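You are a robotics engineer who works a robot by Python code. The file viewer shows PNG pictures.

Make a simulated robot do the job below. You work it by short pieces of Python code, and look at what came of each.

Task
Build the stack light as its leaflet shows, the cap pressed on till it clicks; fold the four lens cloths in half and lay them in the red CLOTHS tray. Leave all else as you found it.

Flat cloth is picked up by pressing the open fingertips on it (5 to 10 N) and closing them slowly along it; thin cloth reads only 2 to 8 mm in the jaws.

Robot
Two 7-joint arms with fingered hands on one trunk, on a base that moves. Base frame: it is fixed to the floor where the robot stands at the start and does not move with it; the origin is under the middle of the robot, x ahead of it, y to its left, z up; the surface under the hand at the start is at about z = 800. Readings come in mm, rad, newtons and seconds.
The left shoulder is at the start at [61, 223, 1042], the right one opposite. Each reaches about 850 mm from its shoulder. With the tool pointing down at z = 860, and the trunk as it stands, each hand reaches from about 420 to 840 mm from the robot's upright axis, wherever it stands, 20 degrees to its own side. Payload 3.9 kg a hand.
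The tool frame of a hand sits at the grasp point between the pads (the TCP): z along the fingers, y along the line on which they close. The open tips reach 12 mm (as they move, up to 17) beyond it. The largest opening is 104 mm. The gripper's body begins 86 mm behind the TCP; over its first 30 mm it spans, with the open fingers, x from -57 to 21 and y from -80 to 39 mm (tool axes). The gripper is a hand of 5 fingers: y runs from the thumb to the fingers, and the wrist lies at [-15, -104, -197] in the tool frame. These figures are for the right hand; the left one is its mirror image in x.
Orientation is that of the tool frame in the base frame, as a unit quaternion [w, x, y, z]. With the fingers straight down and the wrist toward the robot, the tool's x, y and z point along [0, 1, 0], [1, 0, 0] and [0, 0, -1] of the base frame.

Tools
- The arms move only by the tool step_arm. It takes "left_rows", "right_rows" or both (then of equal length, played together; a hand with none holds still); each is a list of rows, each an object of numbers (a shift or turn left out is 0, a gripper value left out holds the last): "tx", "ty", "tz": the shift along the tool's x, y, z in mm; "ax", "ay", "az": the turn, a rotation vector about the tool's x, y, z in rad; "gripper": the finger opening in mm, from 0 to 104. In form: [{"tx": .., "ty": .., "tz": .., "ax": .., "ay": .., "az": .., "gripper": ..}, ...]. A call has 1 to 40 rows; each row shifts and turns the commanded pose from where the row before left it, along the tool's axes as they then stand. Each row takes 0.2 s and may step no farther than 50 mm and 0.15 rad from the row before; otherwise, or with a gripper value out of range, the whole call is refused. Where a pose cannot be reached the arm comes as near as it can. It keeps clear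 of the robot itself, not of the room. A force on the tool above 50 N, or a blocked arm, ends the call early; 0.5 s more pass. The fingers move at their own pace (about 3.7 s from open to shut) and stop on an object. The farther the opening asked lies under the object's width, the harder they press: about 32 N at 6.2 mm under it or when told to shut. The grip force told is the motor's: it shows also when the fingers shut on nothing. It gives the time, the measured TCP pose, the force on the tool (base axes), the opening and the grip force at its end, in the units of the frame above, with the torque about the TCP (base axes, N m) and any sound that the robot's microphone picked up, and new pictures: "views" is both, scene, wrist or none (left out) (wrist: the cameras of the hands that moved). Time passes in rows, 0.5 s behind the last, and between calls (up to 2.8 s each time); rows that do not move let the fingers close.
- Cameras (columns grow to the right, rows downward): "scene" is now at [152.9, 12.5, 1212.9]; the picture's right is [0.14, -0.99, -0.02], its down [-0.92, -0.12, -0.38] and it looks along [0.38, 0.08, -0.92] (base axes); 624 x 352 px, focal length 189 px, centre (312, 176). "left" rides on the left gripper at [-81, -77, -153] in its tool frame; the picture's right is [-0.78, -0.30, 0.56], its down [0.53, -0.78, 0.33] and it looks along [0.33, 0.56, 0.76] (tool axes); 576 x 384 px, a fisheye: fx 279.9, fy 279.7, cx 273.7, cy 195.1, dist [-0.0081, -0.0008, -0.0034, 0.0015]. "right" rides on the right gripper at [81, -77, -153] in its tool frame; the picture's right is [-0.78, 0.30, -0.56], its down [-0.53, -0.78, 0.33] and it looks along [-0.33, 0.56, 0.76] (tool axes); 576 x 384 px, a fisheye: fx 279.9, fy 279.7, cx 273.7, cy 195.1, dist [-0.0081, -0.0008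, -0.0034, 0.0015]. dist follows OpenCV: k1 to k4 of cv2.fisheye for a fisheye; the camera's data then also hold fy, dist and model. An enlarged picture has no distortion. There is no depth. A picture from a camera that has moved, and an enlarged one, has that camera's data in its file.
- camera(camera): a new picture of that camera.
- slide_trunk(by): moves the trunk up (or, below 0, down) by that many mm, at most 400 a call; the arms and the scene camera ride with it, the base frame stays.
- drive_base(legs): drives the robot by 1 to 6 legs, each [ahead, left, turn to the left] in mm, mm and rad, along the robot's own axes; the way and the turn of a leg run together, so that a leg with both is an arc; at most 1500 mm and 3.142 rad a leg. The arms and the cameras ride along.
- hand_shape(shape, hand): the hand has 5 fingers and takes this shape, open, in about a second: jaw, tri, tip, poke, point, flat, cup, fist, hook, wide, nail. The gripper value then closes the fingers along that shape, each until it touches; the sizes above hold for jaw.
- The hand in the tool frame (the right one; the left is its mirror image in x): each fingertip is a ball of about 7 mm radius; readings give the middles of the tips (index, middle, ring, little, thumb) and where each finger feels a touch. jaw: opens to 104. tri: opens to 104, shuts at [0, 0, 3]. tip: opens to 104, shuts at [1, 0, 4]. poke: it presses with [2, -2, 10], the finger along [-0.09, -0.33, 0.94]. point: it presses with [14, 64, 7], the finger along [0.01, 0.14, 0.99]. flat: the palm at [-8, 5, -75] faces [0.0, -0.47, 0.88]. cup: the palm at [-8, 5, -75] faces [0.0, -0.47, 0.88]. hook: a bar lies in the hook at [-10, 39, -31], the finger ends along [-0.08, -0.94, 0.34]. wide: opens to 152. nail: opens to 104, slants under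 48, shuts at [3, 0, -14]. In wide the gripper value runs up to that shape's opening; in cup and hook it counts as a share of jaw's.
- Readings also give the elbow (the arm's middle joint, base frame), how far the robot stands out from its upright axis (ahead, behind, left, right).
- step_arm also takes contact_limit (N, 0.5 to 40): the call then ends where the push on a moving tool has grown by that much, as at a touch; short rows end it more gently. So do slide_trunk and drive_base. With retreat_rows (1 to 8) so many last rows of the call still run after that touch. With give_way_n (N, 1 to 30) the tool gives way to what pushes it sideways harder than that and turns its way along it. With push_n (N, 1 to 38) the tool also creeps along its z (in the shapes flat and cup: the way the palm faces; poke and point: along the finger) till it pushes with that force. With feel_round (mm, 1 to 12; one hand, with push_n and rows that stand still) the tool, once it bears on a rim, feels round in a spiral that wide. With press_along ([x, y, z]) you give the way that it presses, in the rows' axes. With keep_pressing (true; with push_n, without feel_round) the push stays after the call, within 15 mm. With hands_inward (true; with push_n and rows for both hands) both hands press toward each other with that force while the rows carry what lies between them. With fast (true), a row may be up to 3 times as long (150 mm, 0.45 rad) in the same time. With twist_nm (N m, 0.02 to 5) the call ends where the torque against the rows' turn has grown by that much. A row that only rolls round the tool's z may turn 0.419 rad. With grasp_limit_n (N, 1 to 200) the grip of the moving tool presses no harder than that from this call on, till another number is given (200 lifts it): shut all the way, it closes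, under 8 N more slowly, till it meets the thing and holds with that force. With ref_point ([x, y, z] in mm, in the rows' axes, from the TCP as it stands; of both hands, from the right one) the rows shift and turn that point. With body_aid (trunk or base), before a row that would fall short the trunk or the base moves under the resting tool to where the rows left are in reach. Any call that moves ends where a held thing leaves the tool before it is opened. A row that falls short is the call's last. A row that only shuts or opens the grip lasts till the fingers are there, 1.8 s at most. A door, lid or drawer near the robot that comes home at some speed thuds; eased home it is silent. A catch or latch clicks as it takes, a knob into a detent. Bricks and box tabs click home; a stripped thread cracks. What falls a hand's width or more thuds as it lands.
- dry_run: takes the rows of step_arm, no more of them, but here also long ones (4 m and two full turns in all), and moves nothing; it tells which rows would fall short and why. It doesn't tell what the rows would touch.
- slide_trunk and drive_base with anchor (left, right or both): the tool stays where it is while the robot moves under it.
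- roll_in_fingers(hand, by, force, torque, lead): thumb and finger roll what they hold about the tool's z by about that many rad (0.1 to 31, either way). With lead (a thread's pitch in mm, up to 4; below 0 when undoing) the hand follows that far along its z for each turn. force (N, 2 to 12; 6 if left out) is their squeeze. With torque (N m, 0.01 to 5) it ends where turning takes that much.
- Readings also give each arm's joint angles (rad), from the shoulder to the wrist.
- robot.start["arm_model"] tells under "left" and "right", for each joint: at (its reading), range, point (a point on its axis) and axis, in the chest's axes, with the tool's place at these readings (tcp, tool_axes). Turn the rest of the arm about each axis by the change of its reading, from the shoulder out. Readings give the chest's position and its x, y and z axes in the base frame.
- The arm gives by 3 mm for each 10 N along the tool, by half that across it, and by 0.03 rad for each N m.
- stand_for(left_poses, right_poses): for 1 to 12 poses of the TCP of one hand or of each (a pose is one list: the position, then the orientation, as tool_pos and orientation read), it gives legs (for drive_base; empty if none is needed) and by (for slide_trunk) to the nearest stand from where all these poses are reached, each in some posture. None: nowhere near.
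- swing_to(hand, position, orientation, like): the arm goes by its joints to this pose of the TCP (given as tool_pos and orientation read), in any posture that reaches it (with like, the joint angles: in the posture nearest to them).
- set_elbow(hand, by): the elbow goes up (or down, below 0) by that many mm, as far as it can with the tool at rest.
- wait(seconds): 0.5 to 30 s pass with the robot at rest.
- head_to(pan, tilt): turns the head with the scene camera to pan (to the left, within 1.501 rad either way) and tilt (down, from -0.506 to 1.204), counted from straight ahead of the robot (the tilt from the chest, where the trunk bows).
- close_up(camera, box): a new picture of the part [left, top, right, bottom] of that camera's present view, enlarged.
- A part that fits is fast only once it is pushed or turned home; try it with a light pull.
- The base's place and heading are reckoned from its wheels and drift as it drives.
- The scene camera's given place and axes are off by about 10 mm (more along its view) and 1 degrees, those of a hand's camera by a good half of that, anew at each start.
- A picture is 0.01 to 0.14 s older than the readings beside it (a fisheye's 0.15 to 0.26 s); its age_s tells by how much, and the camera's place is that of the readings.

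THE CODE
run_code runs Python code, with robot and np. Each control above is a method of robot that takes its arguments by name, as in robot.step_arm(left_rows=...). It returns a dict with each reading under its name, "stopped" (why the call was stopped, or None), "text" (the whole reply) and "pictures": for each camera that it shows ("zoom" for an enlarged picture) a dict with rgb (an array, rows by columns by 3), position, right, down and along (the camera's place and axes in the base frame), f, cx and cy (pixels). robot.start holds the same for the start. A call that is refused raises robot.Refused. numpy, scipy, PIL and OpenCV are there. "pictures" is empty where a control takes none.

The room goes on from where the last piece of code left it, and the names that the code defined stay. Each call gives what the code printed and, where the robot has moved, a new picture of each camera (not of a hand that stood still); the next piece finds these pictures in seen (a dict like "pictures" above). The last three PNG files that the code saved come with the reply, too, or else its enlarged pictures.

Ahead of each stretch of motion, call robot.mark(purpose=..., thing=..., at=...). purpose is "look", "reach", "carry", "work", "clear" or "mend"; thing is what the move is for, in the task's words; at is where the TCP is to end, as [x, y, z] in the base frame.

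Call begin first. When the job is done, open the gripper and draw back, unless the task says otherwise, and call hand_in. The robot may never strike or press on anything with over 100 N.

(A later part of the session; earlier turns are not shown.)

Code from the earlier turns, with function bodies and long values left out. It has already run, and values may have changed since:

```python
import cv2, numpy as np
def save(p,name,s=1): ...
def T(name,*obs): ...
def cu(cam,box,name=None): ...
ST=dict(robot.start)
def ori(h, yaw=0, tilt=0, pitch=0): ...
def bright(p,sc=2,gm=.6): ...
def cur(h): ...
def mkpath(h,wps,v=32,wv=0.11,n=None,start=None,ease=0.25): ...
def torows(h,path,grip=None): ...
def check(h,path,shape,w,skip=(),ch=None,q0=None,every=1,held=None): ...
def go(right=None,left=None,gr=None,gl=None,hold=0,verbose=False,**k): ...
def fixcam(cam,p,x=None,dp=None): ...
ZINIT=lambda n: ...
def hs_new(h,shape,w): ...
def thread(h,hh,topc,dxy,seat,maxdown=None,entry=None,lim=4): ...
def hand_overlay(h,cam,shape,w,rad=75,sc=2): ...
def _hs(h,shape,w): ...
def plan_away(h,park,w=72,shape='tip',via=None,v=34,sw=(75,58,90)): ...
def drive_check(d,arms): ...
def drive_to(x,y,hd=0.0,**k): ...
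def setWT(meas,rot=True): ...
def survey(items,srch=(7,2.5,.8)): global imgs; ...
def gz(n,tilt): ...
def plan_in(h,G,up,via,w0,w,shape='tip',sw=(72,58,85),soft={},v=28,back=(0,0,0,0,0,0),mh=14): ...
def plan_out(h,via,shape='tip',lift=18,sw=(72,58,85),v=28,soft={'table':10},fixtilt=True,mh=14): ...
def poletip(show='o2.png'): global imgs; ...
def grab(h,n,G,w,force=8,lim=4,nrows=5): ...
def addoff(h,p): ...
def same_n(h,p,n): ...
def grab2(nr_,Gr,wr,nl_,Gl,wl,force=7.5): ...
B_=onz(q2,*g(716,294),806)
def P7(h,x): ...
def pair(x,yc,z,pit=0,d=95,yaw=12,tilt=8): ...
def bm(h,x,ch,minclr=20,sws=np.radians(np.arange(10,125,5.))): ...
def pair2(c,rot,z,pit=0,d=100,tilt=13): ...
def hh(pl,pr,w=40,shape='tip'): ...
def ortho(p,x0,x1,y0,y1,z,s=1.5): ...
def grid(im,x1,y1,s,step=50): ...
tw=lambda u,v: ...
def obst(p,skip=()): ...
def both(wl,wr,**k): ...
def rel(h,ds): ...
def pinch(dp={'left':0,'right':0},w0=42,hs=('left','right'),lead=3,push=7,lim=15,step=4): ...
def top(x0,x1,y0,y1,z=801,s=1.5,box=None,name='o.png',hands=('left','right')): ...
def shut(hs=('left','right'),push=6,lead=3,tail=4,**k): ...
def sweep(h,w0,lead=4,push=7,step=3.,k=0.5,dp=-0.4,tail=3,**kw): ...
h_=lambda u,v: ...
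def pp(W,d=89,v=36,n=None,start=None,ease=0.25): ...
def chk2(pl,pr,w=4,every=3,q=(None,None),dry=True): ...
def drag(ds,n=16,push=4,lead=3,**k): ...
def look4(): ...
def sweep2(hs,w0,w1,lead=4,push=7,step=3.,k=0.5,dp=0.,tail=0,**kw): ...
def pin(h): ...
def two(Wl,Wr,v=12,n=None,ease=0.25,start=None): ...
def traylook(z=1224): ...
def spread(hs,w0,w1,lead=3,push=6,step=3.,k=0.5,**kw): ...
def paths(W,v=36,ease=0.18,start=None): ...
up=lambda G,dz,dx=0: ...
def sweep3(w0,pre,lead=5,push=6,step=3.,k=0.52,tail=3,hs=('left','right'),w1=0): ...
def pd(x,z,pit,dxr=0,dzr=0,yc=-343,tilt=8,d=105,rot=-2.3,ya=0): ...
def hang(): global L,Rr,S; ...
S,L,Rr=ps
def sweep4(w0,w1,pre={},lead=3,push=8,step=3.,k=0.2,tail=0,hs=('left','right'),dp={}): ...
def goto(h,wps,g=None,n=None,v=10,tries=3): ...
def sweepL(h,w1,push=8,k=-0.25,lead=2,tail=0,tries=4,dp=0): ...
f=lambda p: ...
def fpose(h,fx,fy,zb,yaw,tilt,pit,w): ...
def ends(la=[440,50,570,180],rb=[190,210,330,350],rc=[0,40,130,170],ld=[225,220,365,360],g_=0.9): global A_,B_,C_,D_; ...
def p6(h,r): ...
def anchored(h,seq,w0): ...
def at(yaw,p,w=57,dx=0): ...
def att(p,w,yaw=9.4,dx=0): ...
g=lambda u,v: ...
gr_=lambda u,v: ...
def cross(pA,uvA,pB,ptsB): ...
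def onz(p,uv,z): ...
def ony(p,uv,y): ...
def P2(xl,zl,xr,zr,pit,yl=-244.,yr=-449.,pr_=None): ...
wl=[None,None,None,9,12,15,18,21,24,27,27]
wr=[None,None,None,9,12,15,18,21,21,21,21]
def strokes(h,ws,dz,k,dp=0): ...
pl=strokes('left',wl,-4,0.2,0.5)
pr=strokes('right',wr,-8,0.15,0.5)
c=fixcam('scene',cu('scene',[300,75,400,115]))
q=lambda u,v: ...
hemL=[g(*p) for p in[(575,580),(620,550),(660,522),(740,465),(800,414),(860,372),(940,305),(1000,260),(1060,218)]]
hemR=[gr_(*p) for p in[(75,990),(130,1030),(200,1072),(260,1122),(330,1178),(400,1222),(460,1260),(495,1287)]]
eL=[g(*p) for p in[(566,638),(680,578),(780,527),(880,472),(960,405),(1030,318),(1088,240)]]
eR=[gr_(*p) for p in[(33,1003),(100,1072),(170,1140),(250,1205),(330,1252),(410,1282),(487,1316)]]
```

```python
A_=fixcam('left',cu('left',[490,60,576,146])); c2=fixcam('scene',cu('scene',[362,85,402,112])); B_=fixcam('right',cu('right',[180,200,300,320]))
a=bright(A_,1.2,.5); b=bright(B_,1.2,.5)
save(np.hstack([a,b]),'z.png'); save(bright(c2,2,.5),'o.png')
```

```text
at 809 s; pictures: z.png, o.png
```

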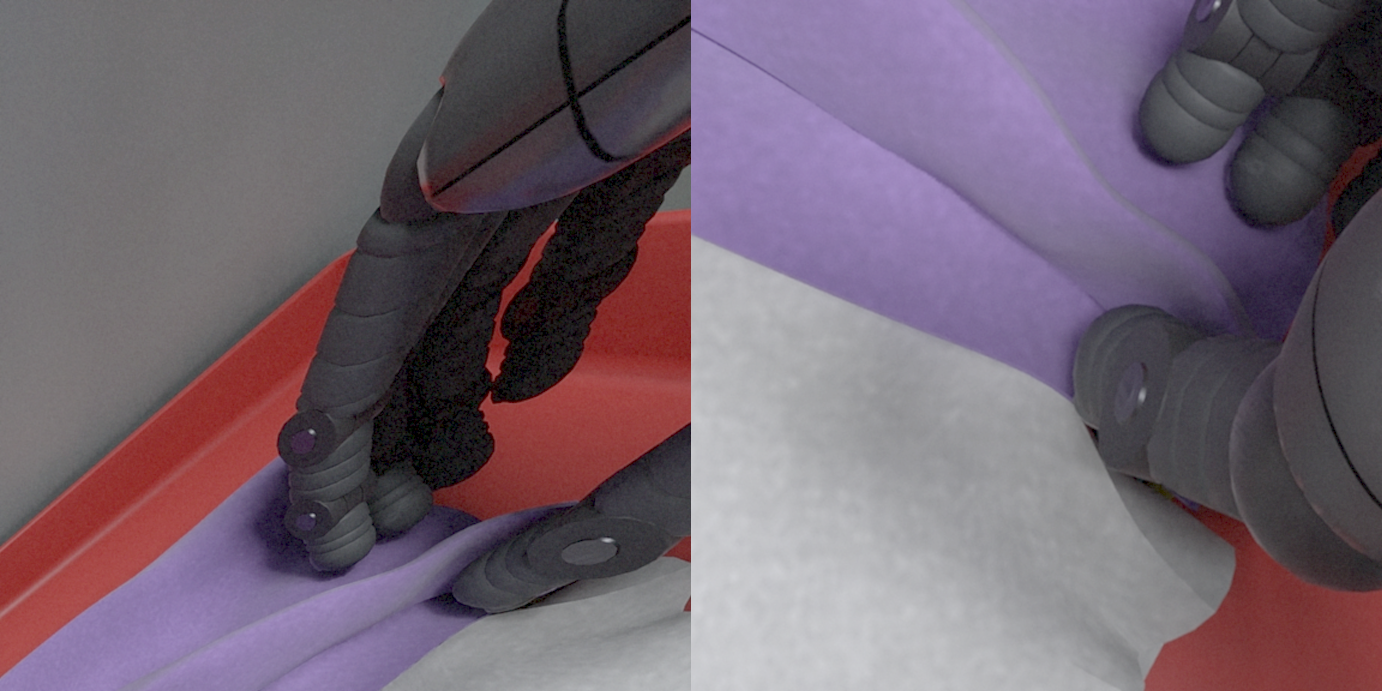

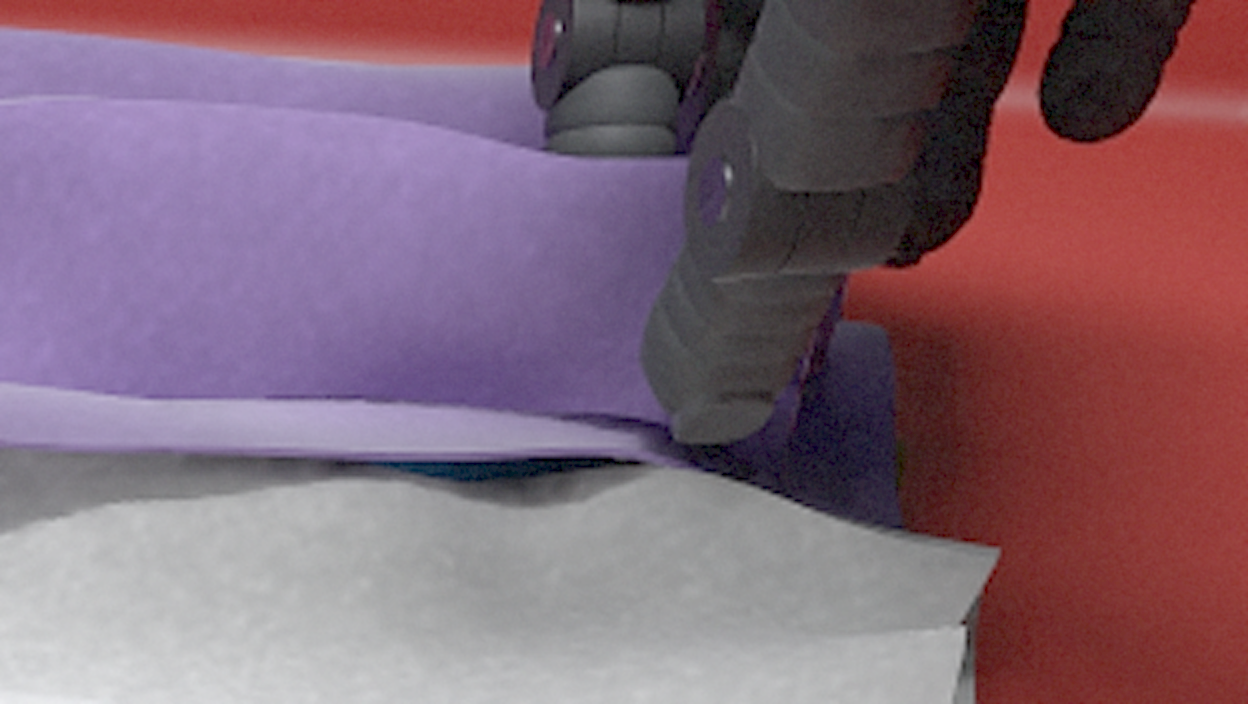

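```python
cL=[g(*p) for p in[(510,535),(570,480),(640,420),(720,372),(790,330),(830,285),(900,238),(980,197),(1040,178),(1080,155)]]
cR=[gr_(*p) for p in[(90,917),(150,950),(200,995),(270,1050),(330,1080),(400,1130),(450,1195),(500,1255),(535,1275)]]
for uv in[(220,350),(350,338),(500,323),(650,315),(800,303),(950,308),(1050,322),(1130,334)]: print(cross(c,q(*uv),L,cL),cross(c,q(*uv),Rr,cR))
print('fold top')
fL=[g(*p) for p in[(515,376),(600,318),(680,250),(760,180),(850,118),(935,52)]]
for uv in[(280,282),(450,272),(650,260),(850,268),(1050,285)]: print(cross(c,q(*uv),L,fL))
```

```text
(array([ 511., -251., 1246.]), np.float64(0.3)) (array([ 511., -251., 1246.]), np.float64(0.2))
(array([ 512., -279., 1249.]), np.float64(0.2)) (array([ 508., -280., 1251.]), np.float64(0.3))
(array([ 508., -311., 1256.]), np.float64(0.4)) (array([ 502., -311., 1258.]), np.float64(0.1))
(array([ 502., -342., 1261.]), np.float64(0.2)) (array([ 499., -342., 1262.]), np.float64(0.5))
(array([ 501., -372., 1265.]), np.float64(0.3)) (array([ 499., -372., 1266.]), np.float64(0.7))
(array([ 493., -402., 1268.]), np.float64(0.5)) (array([ 490., -400., 1269.]), np.float64(0.5))
(array([ 487., -420., 1268.]), np.float64(0.1)) (array([ 482., -419., 1270.]), np.float64(0.2))
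(array([ 482., -436., 1269.]), np.float64(0.3)) (array([ 478., -434., 1270.]), np.float64(0.1))
fold top
(array([ 564., -261., 1241.]), np.float64(0.7))
(array([ 556., -300., 1247.]), np.float64(0.6))
(array([ 556., -345., 1252.]), np.float64(0.3))
(array([ 558., -390., 1251.]), np.float64(0.2))
(array([ 560., -435., 1248.]), np.float64(0.7))
at 809 s; pictures: none, as the robot has not moved
```

```python
o=[1.4,2.4,0.8]
Wr=[[488,-446,1271]+o,[491,-444,1283]+o,[499,-443,1281.5]+o,[507,-443,1278.5]+o,[513.6,-443,1272.5]+o,[516.6,-443,1264]+o,[514.6,-443,1255]+o]
pr=mkpath('right',Wr,v=6,ease=0.12); pl=np.array([cur('left')]*len(pr))
print(len(pr),hh(pl,pr,24,'jaw')); qq=check('right',pr,'jaw',21,every=4)
t=robot.dry_run(right_rows=torows('right',pr))['text'].split('\n')[0]; print(t)
if t.startswith('every') and hh(pl,pr,24,'jaw').min()>-8:
    robot.mark(purpose='work',thing='purple lens cloth',at=[float(v) for v in pr[-1,:3]])
    r=go(right=pr)
    hang(); c=fixcam('scene',cu('scene',[300,75,400,115])); save(bright(c,2.2,.6),'z.png')
```

```text
15 [ 9.  9. 11. 12. 14. 16. 15. 13. 11. 10.  8.  6.  5.  3.  3.]
0 [488, -446, 1257, 1, 2, 1] shelf:25 rim:50 | sw 66 arm rim:66 rim:93 rim:123 | j6 0.50
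4 [489, -445, 1277, 1, 2, 1] shelf:44 rim:56 | sw 65 arm rim:77 rim:106 rim:137 | j6 0.48
8 [505, -443, 1280, 1, 2, 1] shelf:47 rim:60 | sw 65 arm rim:80 rim:105 rim:134 | j6 0.51
12 [517, -443, 1262, 1, 2, 1] shelf:30 rim:55 | sw 65 arm rim:69 rim:92 rim:119 | j6 0.56
14 [515, -443, 1255, 1, 2, 1] shelf:22 rim:54 | sw 65 arm rim:64 rim:88 rim:114 | j6 0.56
every row is in reach
t 812.1 stopped: None | base [-153.9, -291.1, -0.018] chest [-178.9, -295.8, 1274.1] [0.9999, -0.0162, -0.0032]
   right [514.4, -443.7, 1254.6, 1.3, 2.4, 0.8] F [-0.8, -0.3, 0.3] T [0.04, -0.1, 0.0] w 19.1 ff 0.0 sw 64 E [168.0, -603.0, 1316.0] q [1.67, 0.298, -1.068, 0.942, 1.011, -1.461, 0.52]
   > right joints allow a turn about the tool's z of: [0.873, -0.873]
at 812 s; pictures: scene, right, o.png, z.png
```

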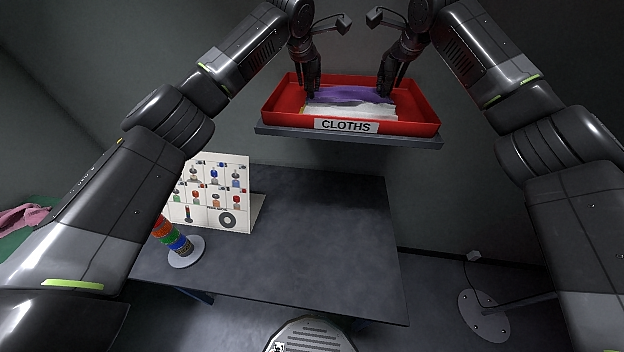

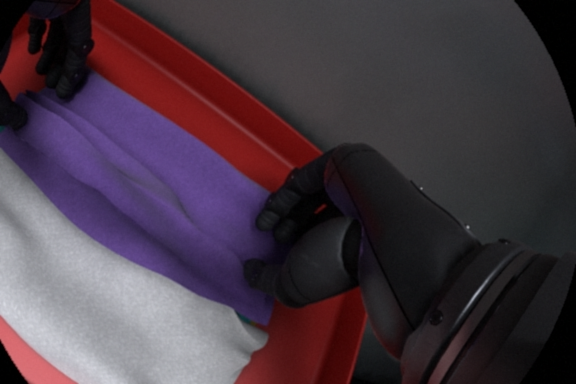

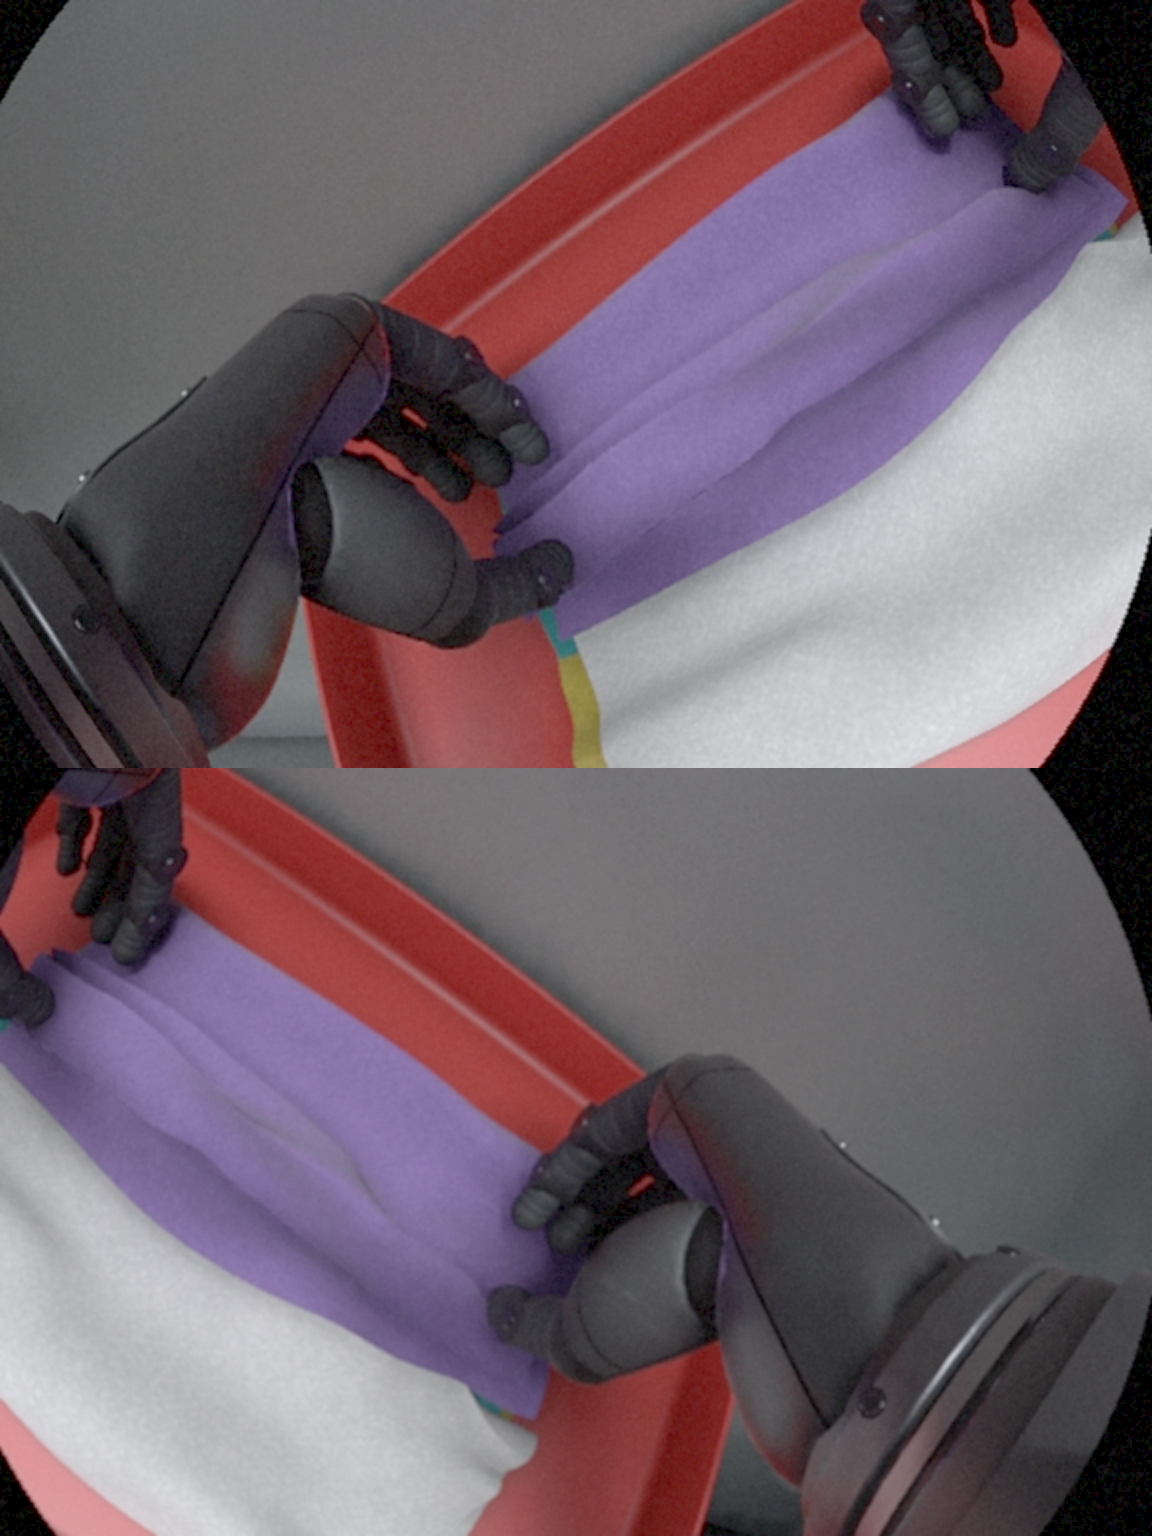

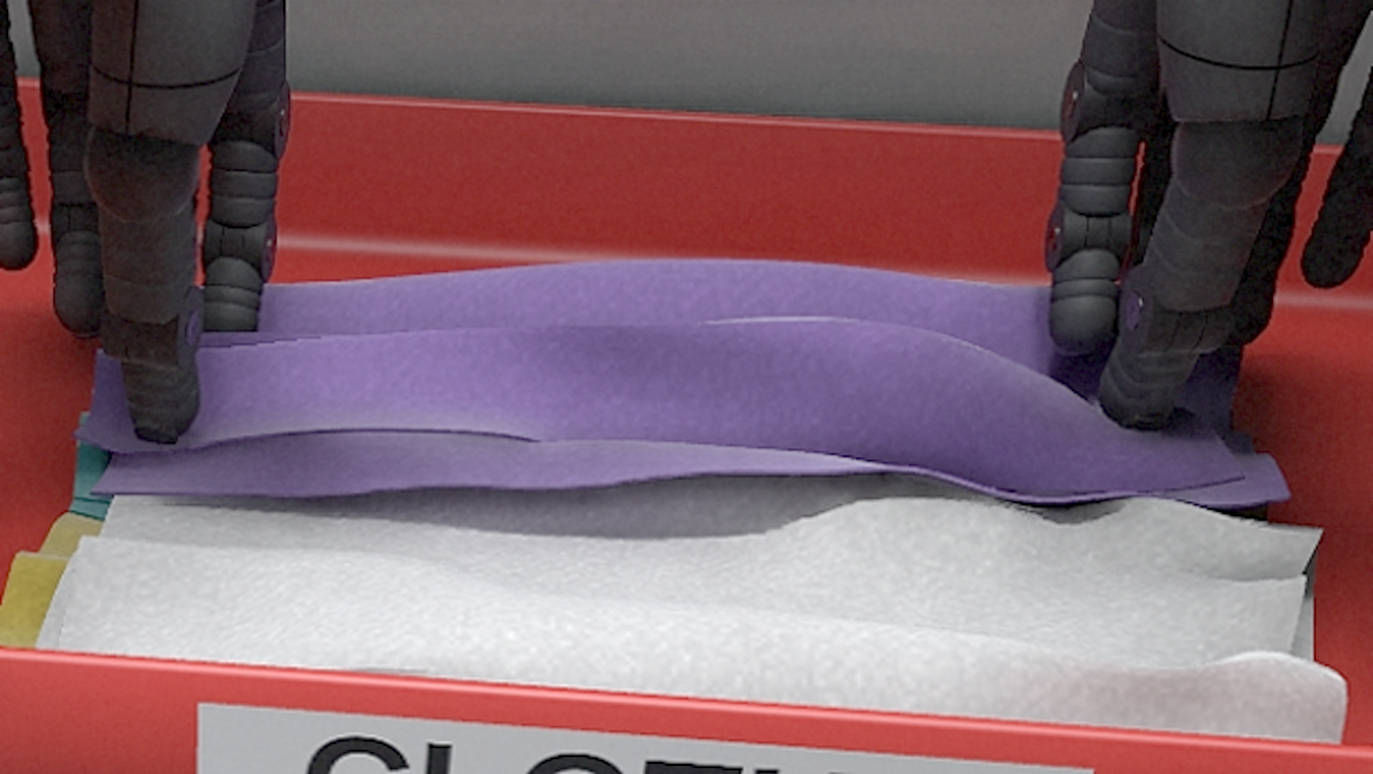

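```python
wl=[None,30,33,36,39,42,45,48,51,54,54]
u=np.array([0 if w is None else (w-27)/27 for w in wl])
pl=rel('left',[[1.0*x,-3.0*x,-1.5,0,0,-0.3*x] for x in u]); pr=rel('right',[[-9*x,-3*x,-2.5,0,0,0] for x in u])
t=robot.dry_run(left_rows=torows('left',pl),right_rows=torows('right',pr))['text'].split('\n')[0]; print(t,hh(pl,pr,40,'jaw').min())
if t.startswith('every'):
    robot.mark(purpose='work',thing='purple lens cloth',at=[float(v) for v in pl[-1,:3]])
    r=go(left=pl,right=pr,gl=wl)
    hang(); c=fixcam('scene',cu('scene',[300,75,400,115])); save(bright(c,2.2,.6),'z.png')
```

```text
every row is in reach 2.0
t 814.6 stopped: None | base [-153.9, -291.1, -0.018] chest [-178.7, -296.0, 1274.1] [0.9999, -0.0162, -0.0033]
   right [505.7, -446.4, 1251.4, 1.4, 2.4, 0.8] F [-0.4, -0.4, 0.5] T [0.06, -0.06, 0.03] w 19.1 ff 0.0 sw 64 E [166.0, -614.0, 1310.0] q [1.653, 0.332, -1.063, 1.016, 1.009, -1.48, 0.55]
   left [514.5, -244.5, 1243.8, -5.8, 2.8, 0.5] F [0.2, 0.1, -0.5] T [-0.03, -0.01, -0.01] w 52.7 ff 0.2 sw 66 E [185.0, -44.0, 1316.0] q [1.669, 0.159, -1.086, 0.885, 0.99, -1.436, 0.571]
   > left joints allow a turn about the tool's z of: [0.873, -0.873]
   > right joints allow a turn about the tool's z of: [1.047, -0.873]
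at 815 s; pictures: scene, right, left, o.png, z.png
```

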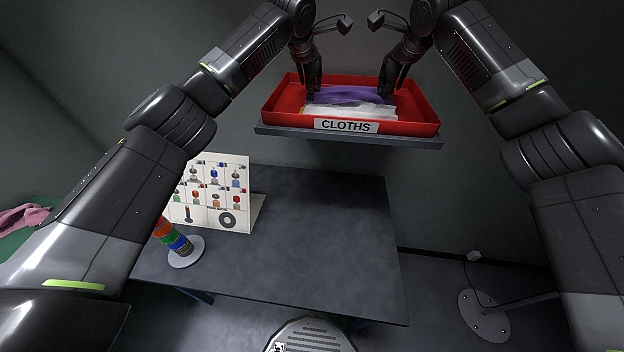

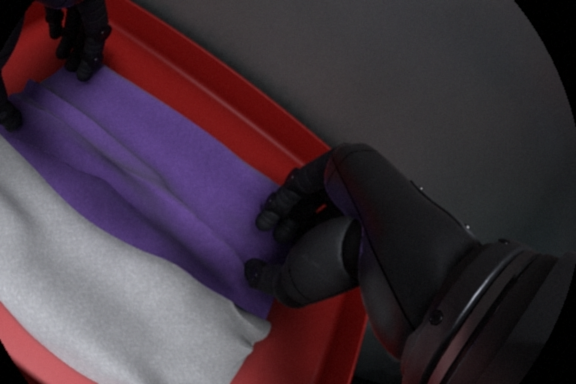

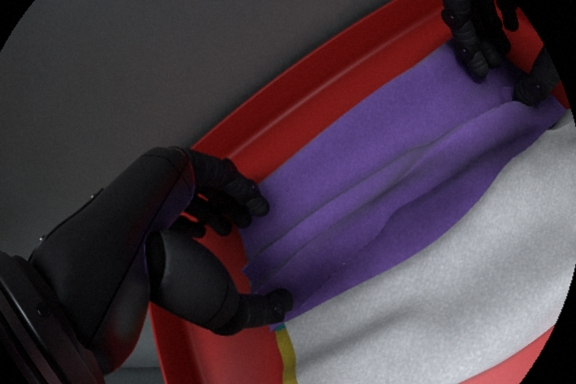

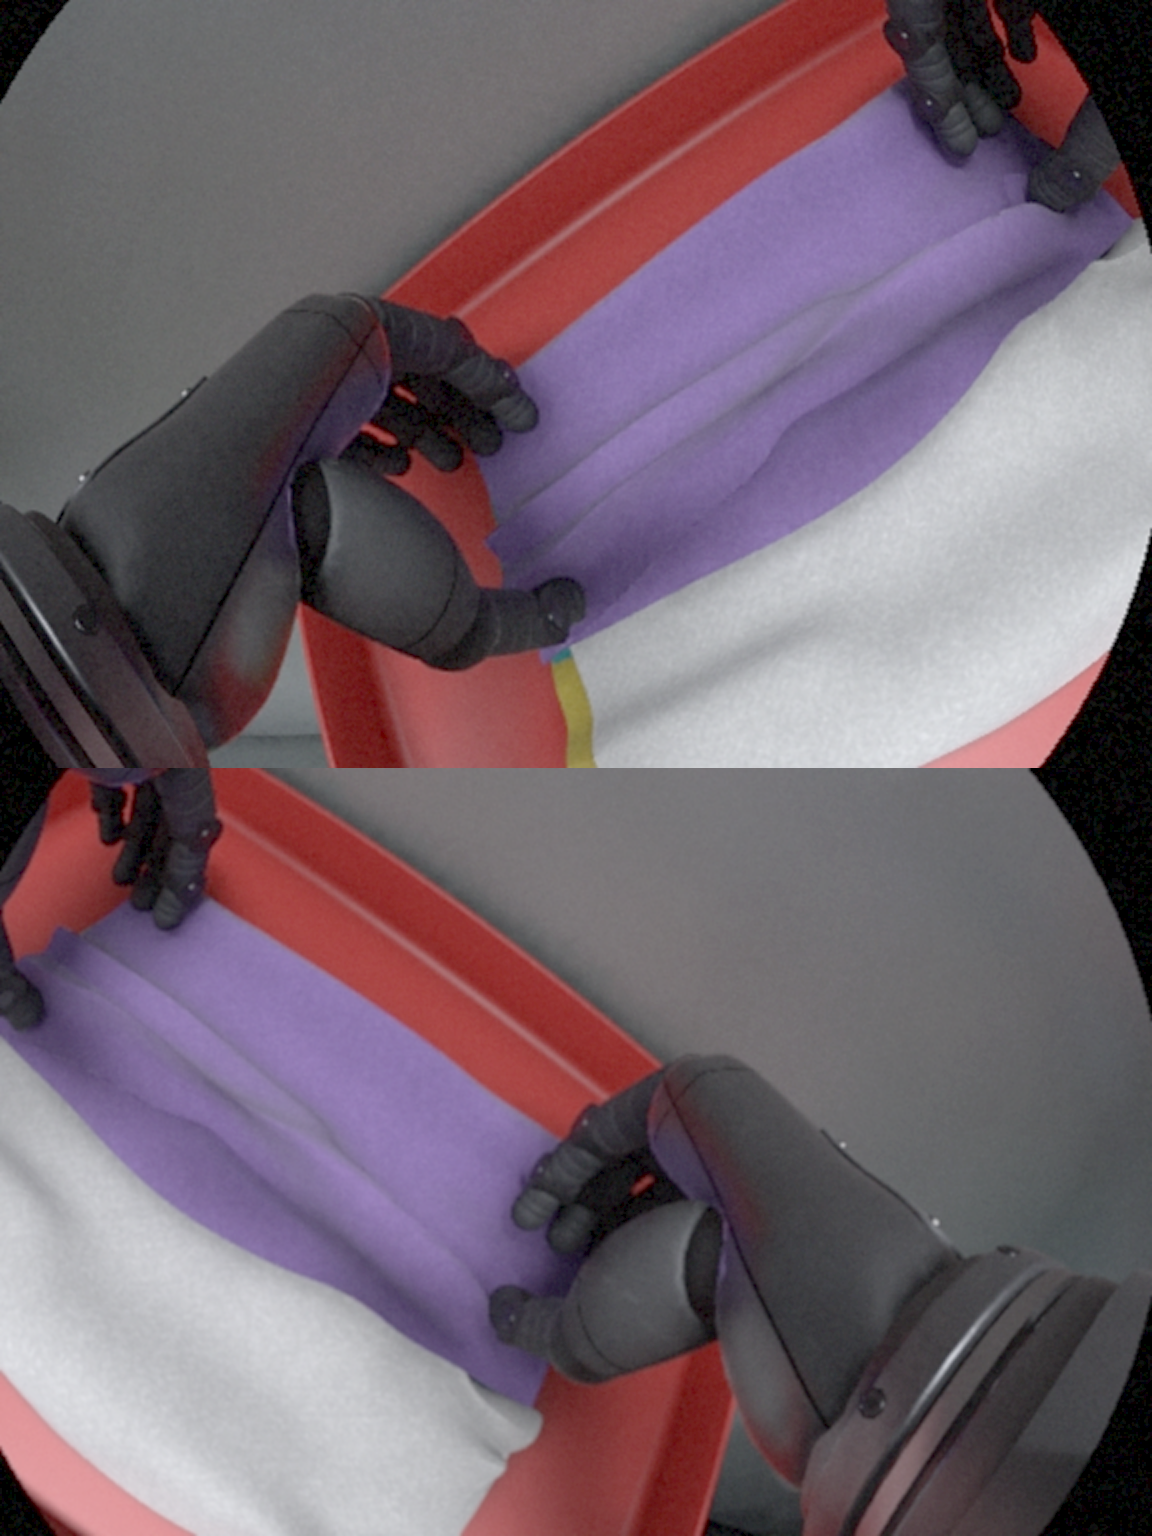

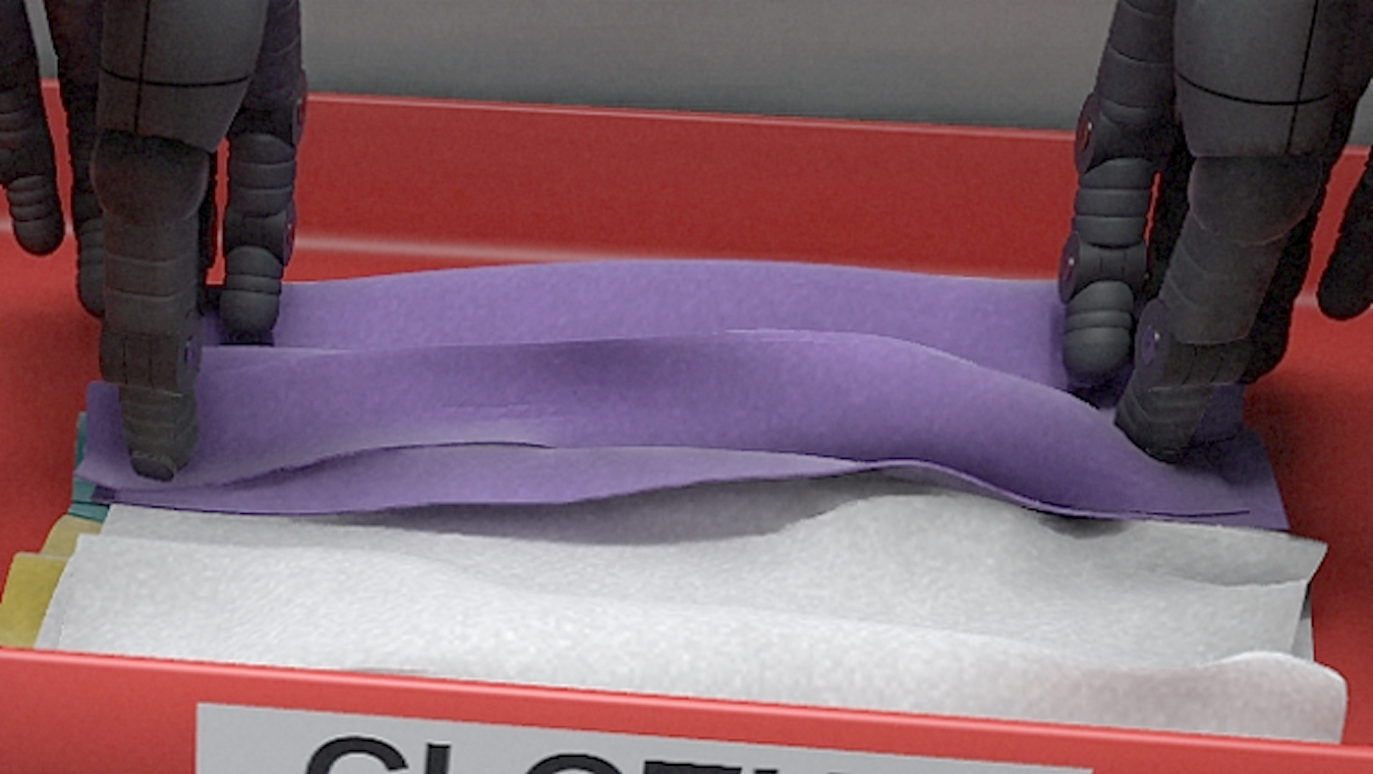

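```python
a=cur('left'); b=cur('right')
Wl=[a+[0,0,14,0,0,0],a+[-3,0,45,0,0,3],np.array([470,-232,1335,-4,3,12.])]
Wr=[b+[0,0,14,0,0,0],b+[-2,0,42,0,0,3],np.array([462,-456,1335,0,3,12.])]
pl,pr=two(Wl,Wr,v=14,ease=0.3)
ql,qr,ok=chk2(pl,pr,54,every=4)
if ok:
    robot.mark(purpose='clear',thing='purple lens cloth',at=[float(v) for v in pl[-1,:3]])
    n=len(pl)-1
    r=go(left=pl,right=pr,gl=[None]*n,gr=[None]*(n-5)+[54]*5)
    hang(); c=fixcam('scene',cu('scene',[295,78,405,122])); save(bright(c,2.2,.6),'z.png')
```

```text
0 [514, -244, 1244, -6, 3, 1] shelf:11 rim:54 | sw 66 arm rim:66 rim:85 rim:109 | j2 0.56
4 [513, -244, 1275, -6, 3, 2] shelf:42 rim:64 | sw 65 arm rim:86 rim:106 rim:130 | j2 0.54
8 [497, -241, 1315, -5, 3, 8] shelf:79 rim:87 | sw 66 arm rim:102 rim:130 rim:161 | j6 0.53
12 [470, -232, 1335, -4, 3, 12] shelf:96 rim:99 | sw 67 arm rim:112 rim:148 rim:182 | j6 0.48
0 [506, -446, 1251, 1, 2, 1] shelf:19 rim:50 | sw 64 arm rim:60 rim:85 rim:113 | j6 0.53
4 [505, -446, 1281, 1, 2, 2] shelf:48 rim:59 | sw 64 arm rim:78 rim:103 rim:133 | j6 0.51
8 [490, -449, 1317, 1, 3, 8] shelf:81 rim:83 | sw 64 arm rim:94 rim:126 rim:160 | j6 0.50
12 [462, -456, 1335, 0, 3, 12] rim:93 shelf:96 | sw 64 arm rim:104 rim:144 rim:180 | j6 0.46
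hands 3.0
every row is in reach
t 817.6 stopped: None | base [-153.9, -291.1, -0.018] chest [-179.5, -295.9, 1275.1] [0.9999, -0.0162, -0.0027]
   right [461.5, -455.9, 1335.0, -0.1, 2.9, 12.1] F [-0.5, -0.7, 0.1] T [0.1, -0.06, 0.07] w 52.0 ff 0.0 sw 65 E [145.0, -659.0, 1330.0] q [1.721, 0.476, -1.028, 1.349, 0.974, -1.543, 0.717]
   left [470.1, -232.2, 1333.9, -4.1, 2.6, 12.4] F [0.3, -0.4, -1.1] T [0.03, -0.05, 0.02] w 52.9 ff 0.1 sw 66 E [174.0, 4.0, 1335.0] q [1.726, 0.305, -1.035, 1.267, 0.911, -1.539, 0.757]
   > left joints allow a turn about the tool's z of: [1.396, -1.222]
   > right joints allow a turn about the tool's z of: [1.571, -1.396]
at 818 s; pictures: scene, right, left, o.png, z.png
```

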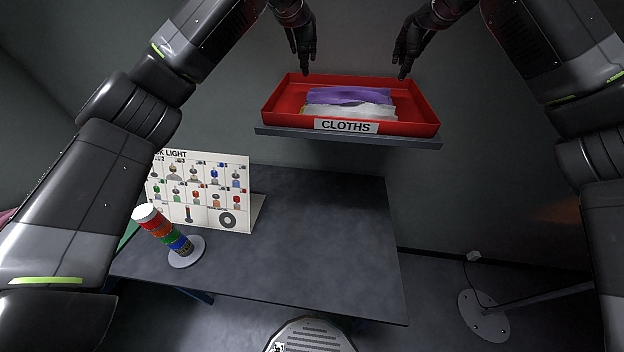

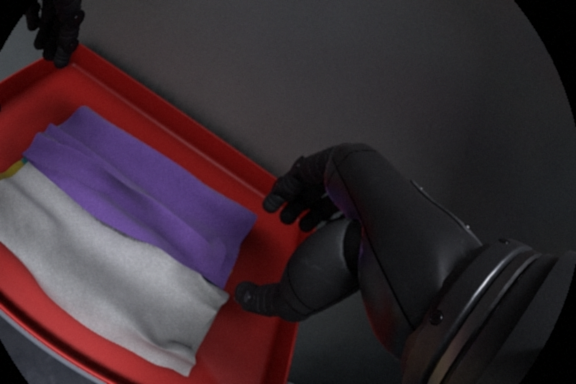

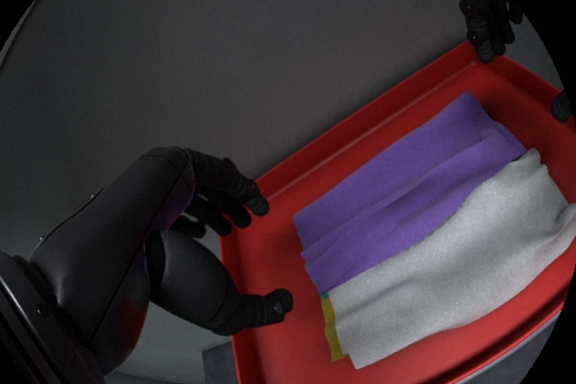

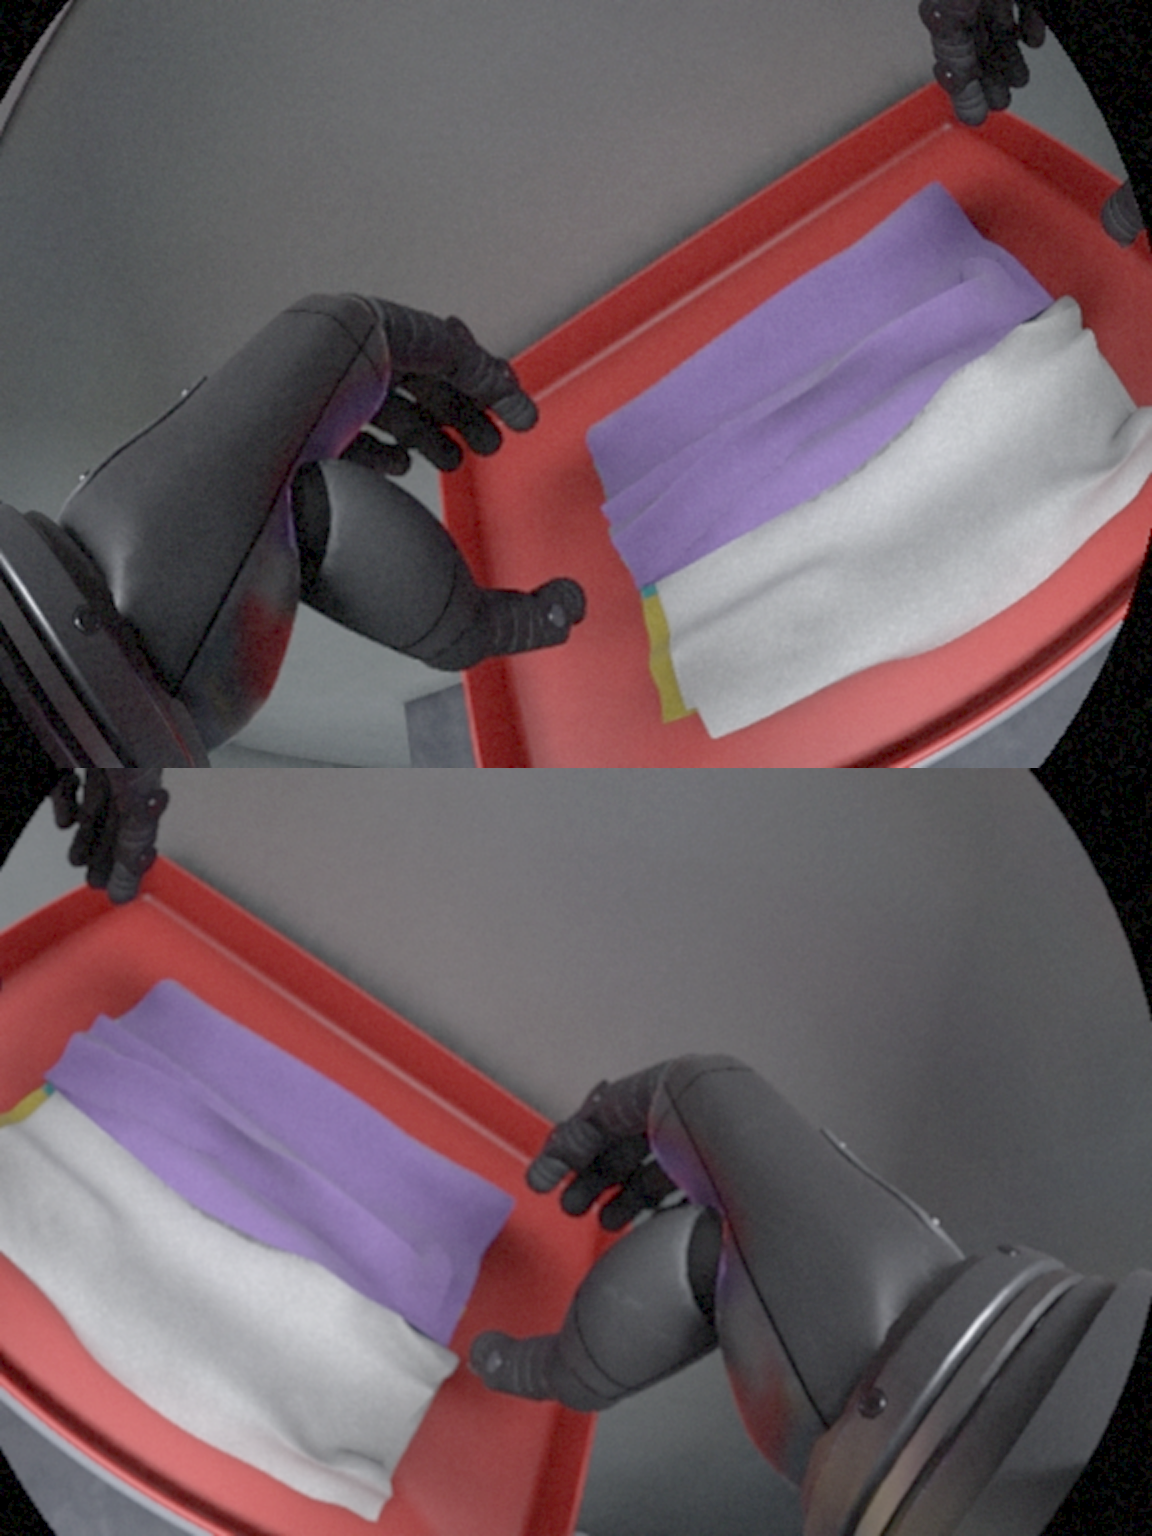

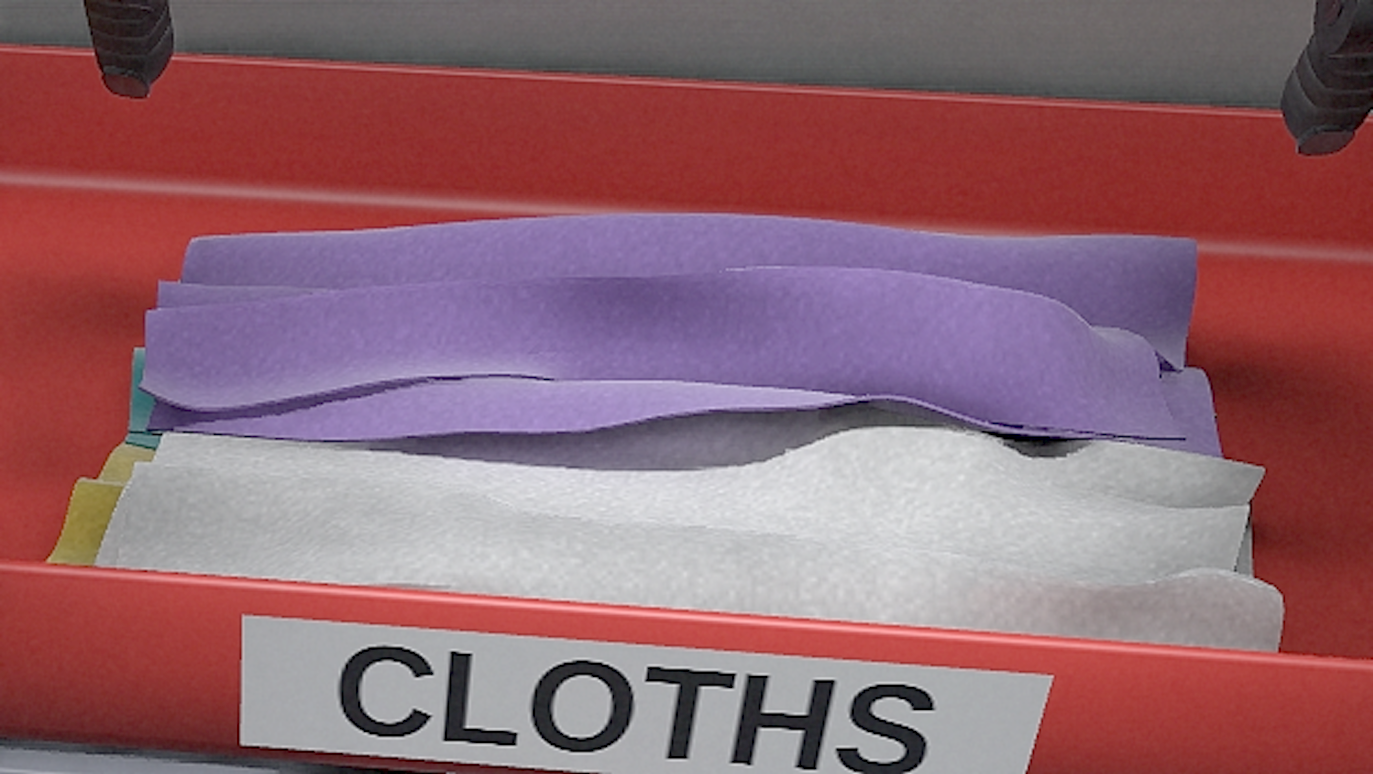

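```python
A_=fixcam('left',cu('left',[280,190,400,380])); B_=fixcam('right',cu('right',[150,190,280,384]))
a=bright(A_,1.4,.55); b=bright(B_,1.4,.55); H=min(a.shape[0],b.shape[0])
ps=traylook(1242)
save(np.hstack([a[:H],b[:H]]),'z.png')
T('fold left',(L,g(588,428)),(Rr,gr_(165,980)),(c,q(190,240)))
T('fold right',(L,g(937,181)),(Rr,gr_(516,1199)),(c,q(1196,240)))
T('top left',(L,g(642,588)),(Rr,gr_(45,1080)),(c,q(139,385)))
T('bottom right',(L,g(1056,301)),(Rr,gr_(447,1348)),(c,q(1222,458)))
print('top right', onz(c,q(1186,438),1244), 'bottom left', onz(c,q(148,429),1233))
```

```text
fold left [ 571. -229. 1236.] [3.2 2.2 1.2]
fold right [ 559. -479. 1250.] [0.2 1.1 0.9]
top left [ 467. -228. 1242.] [0.5 1.2 1.5]
bottom right [ 462. -469. 1239.] [0.4 0.2 0.3]
top right [ 461. -460. 1244.] bottom left [ 465. -229. 1233.]
at 818 s; pictures: o.png, z.png
```

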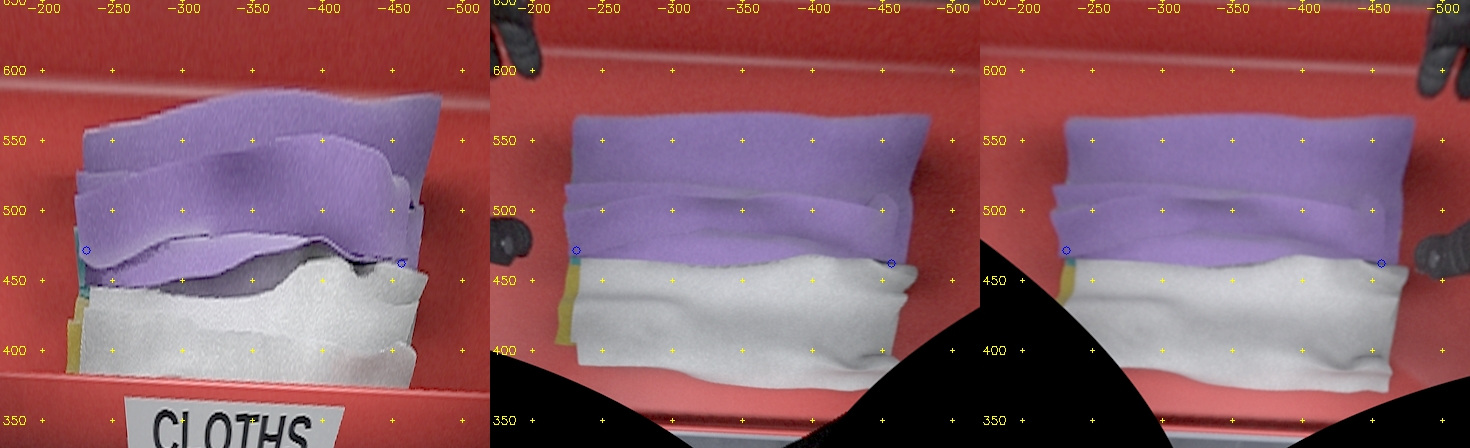

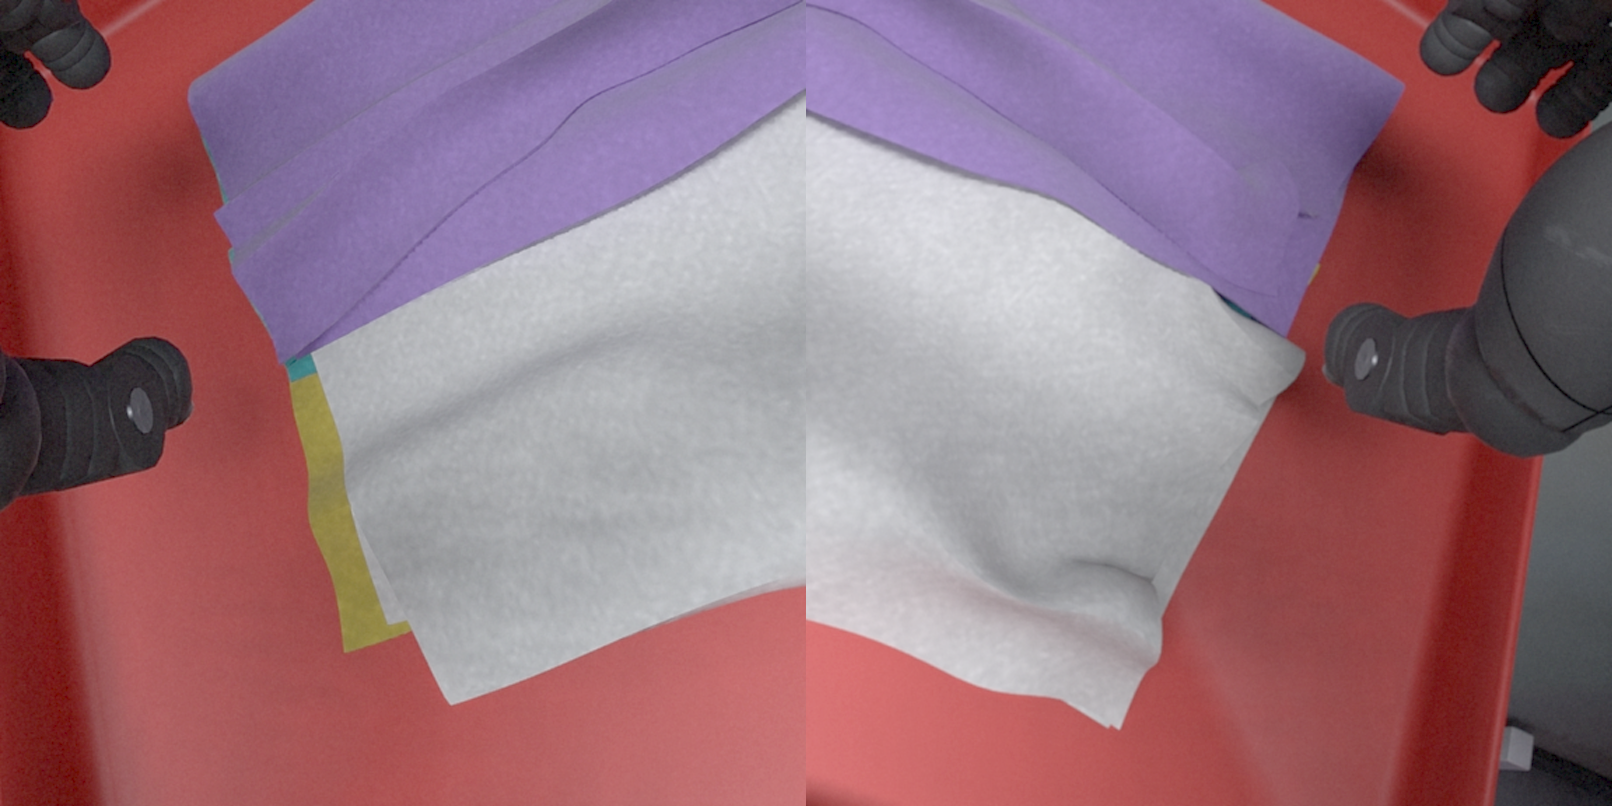

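```python
Wl=[np.array([370,-222,1338,-3,3,20.]),np.array([255,-205,1305,-2,3,24.])]
Wr=[np.array([362,-466,1338,0,3,20.]),np.array([247,-485,1305,0,3,24.])]
pl,pr=two(Wl,Wr,v=28,ease=0.3)
ql,qr,ok=chk2(pl,pr,54,every=3)
if ok:
    robot.mark(purpose='clear',thing='CLOTHS tray',at=[float(v) for v in pl[-1,:3]])
    r=go(left=pl,right=pr)
    s1=cu('scene',[115,135,275,275]); save(bright(s1,2,.7),'o.png')
```

```text
0 [470, -232, 1334, -4, 3, 12] shelf:95 rim:99 | sw 66 arm rim:110 rim:146 rim:180 | j6 0.47
3 [431, -229, 1337, -4, 3, 16] rim:72 shelf:96 | sw 67 arm rim:119 rim:159 rim:195 | j6 0.41
6 [360, -221, 1338, -3, 3, 20] rim:57 shelf:95 | sw 70 arm shelf:138 rim:191 rim:228 | j6 0.27
9 [291, -211, 1321, -2, 3, 23] rim:66 shelf:103 | sw 72 arm shelf:148 base:203 rim:261 | j6 0.13
12 [255, -205, 1305, -2, 3, 24] rim:73 shelf:99 | sw 73 arm shelf:151 base:197 rim:278 | j6 0.06
0 [462, -456, 1335, 0, 3, 12] rim:93 shelf:96 | sw 65 arm rim:106 rim:146 rim:182 | j6 0.47
3 [423, -459, 1337, 0, 3, 16] rim:73 shelf:96 | sw 66 arm rim:117 rim:161 rim:196 | j6 0.42
6 [352, -467, 1338, 0, 3, 20] rim:56 shelf:94 | sw 67 arm shelf:148 rim:199 rim:230 | j6 0.34
9 [283, -478, 1321, 0, 3, 23] rim:64 shelf:102 | sw 68 arm shelf:177 rim:237 rim:261 | j6 0.26
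12 [247, -485, 1305, 0, 3, 24] rim:70 shelf:97 | sw 69 arm shelf:195 rim:259 rim:279 | j4 0.14
hands 22.0
every row is in reach
t 820.6 stopped: None | base [-153.9, -291.1, -0.018] chest [-181.5, -295.7, 1274.2] [0.9999, -0.0162, -0.0012]
   right [246.5, -484.5, 1305.2, -0.2, 3.1, 23.9] F [-0.6, -0.4, 0.5] T [0.04, -0.01, 0.05] w 52.2 ff 0.1 sw 69 E [59.0, -774.0, 1297.0] q [1.616, 0.923, -0.867, 2.374, 1.066, -1.77, 1.204]
   left [254.7, -205.3, 1306.1, -1.7, 3.1, 23.9] F [0.6, -0.4, -0.9] T [0.03, -0.04, 0.04] w 52.9 ff 0.1 sw 86 E [117.0, 114.0, 1359.0] q [1.862, 0.679, -1.178, 2.302, 1.044, -1.784, 1.457]
   > left joints allow a turn about the tool's z of: [4.189, -2.269]
   > right joints allow a turn about the tool's z of: [1.745, -4.014]
at 821 s; pictures: scene, right, left, o.png
```

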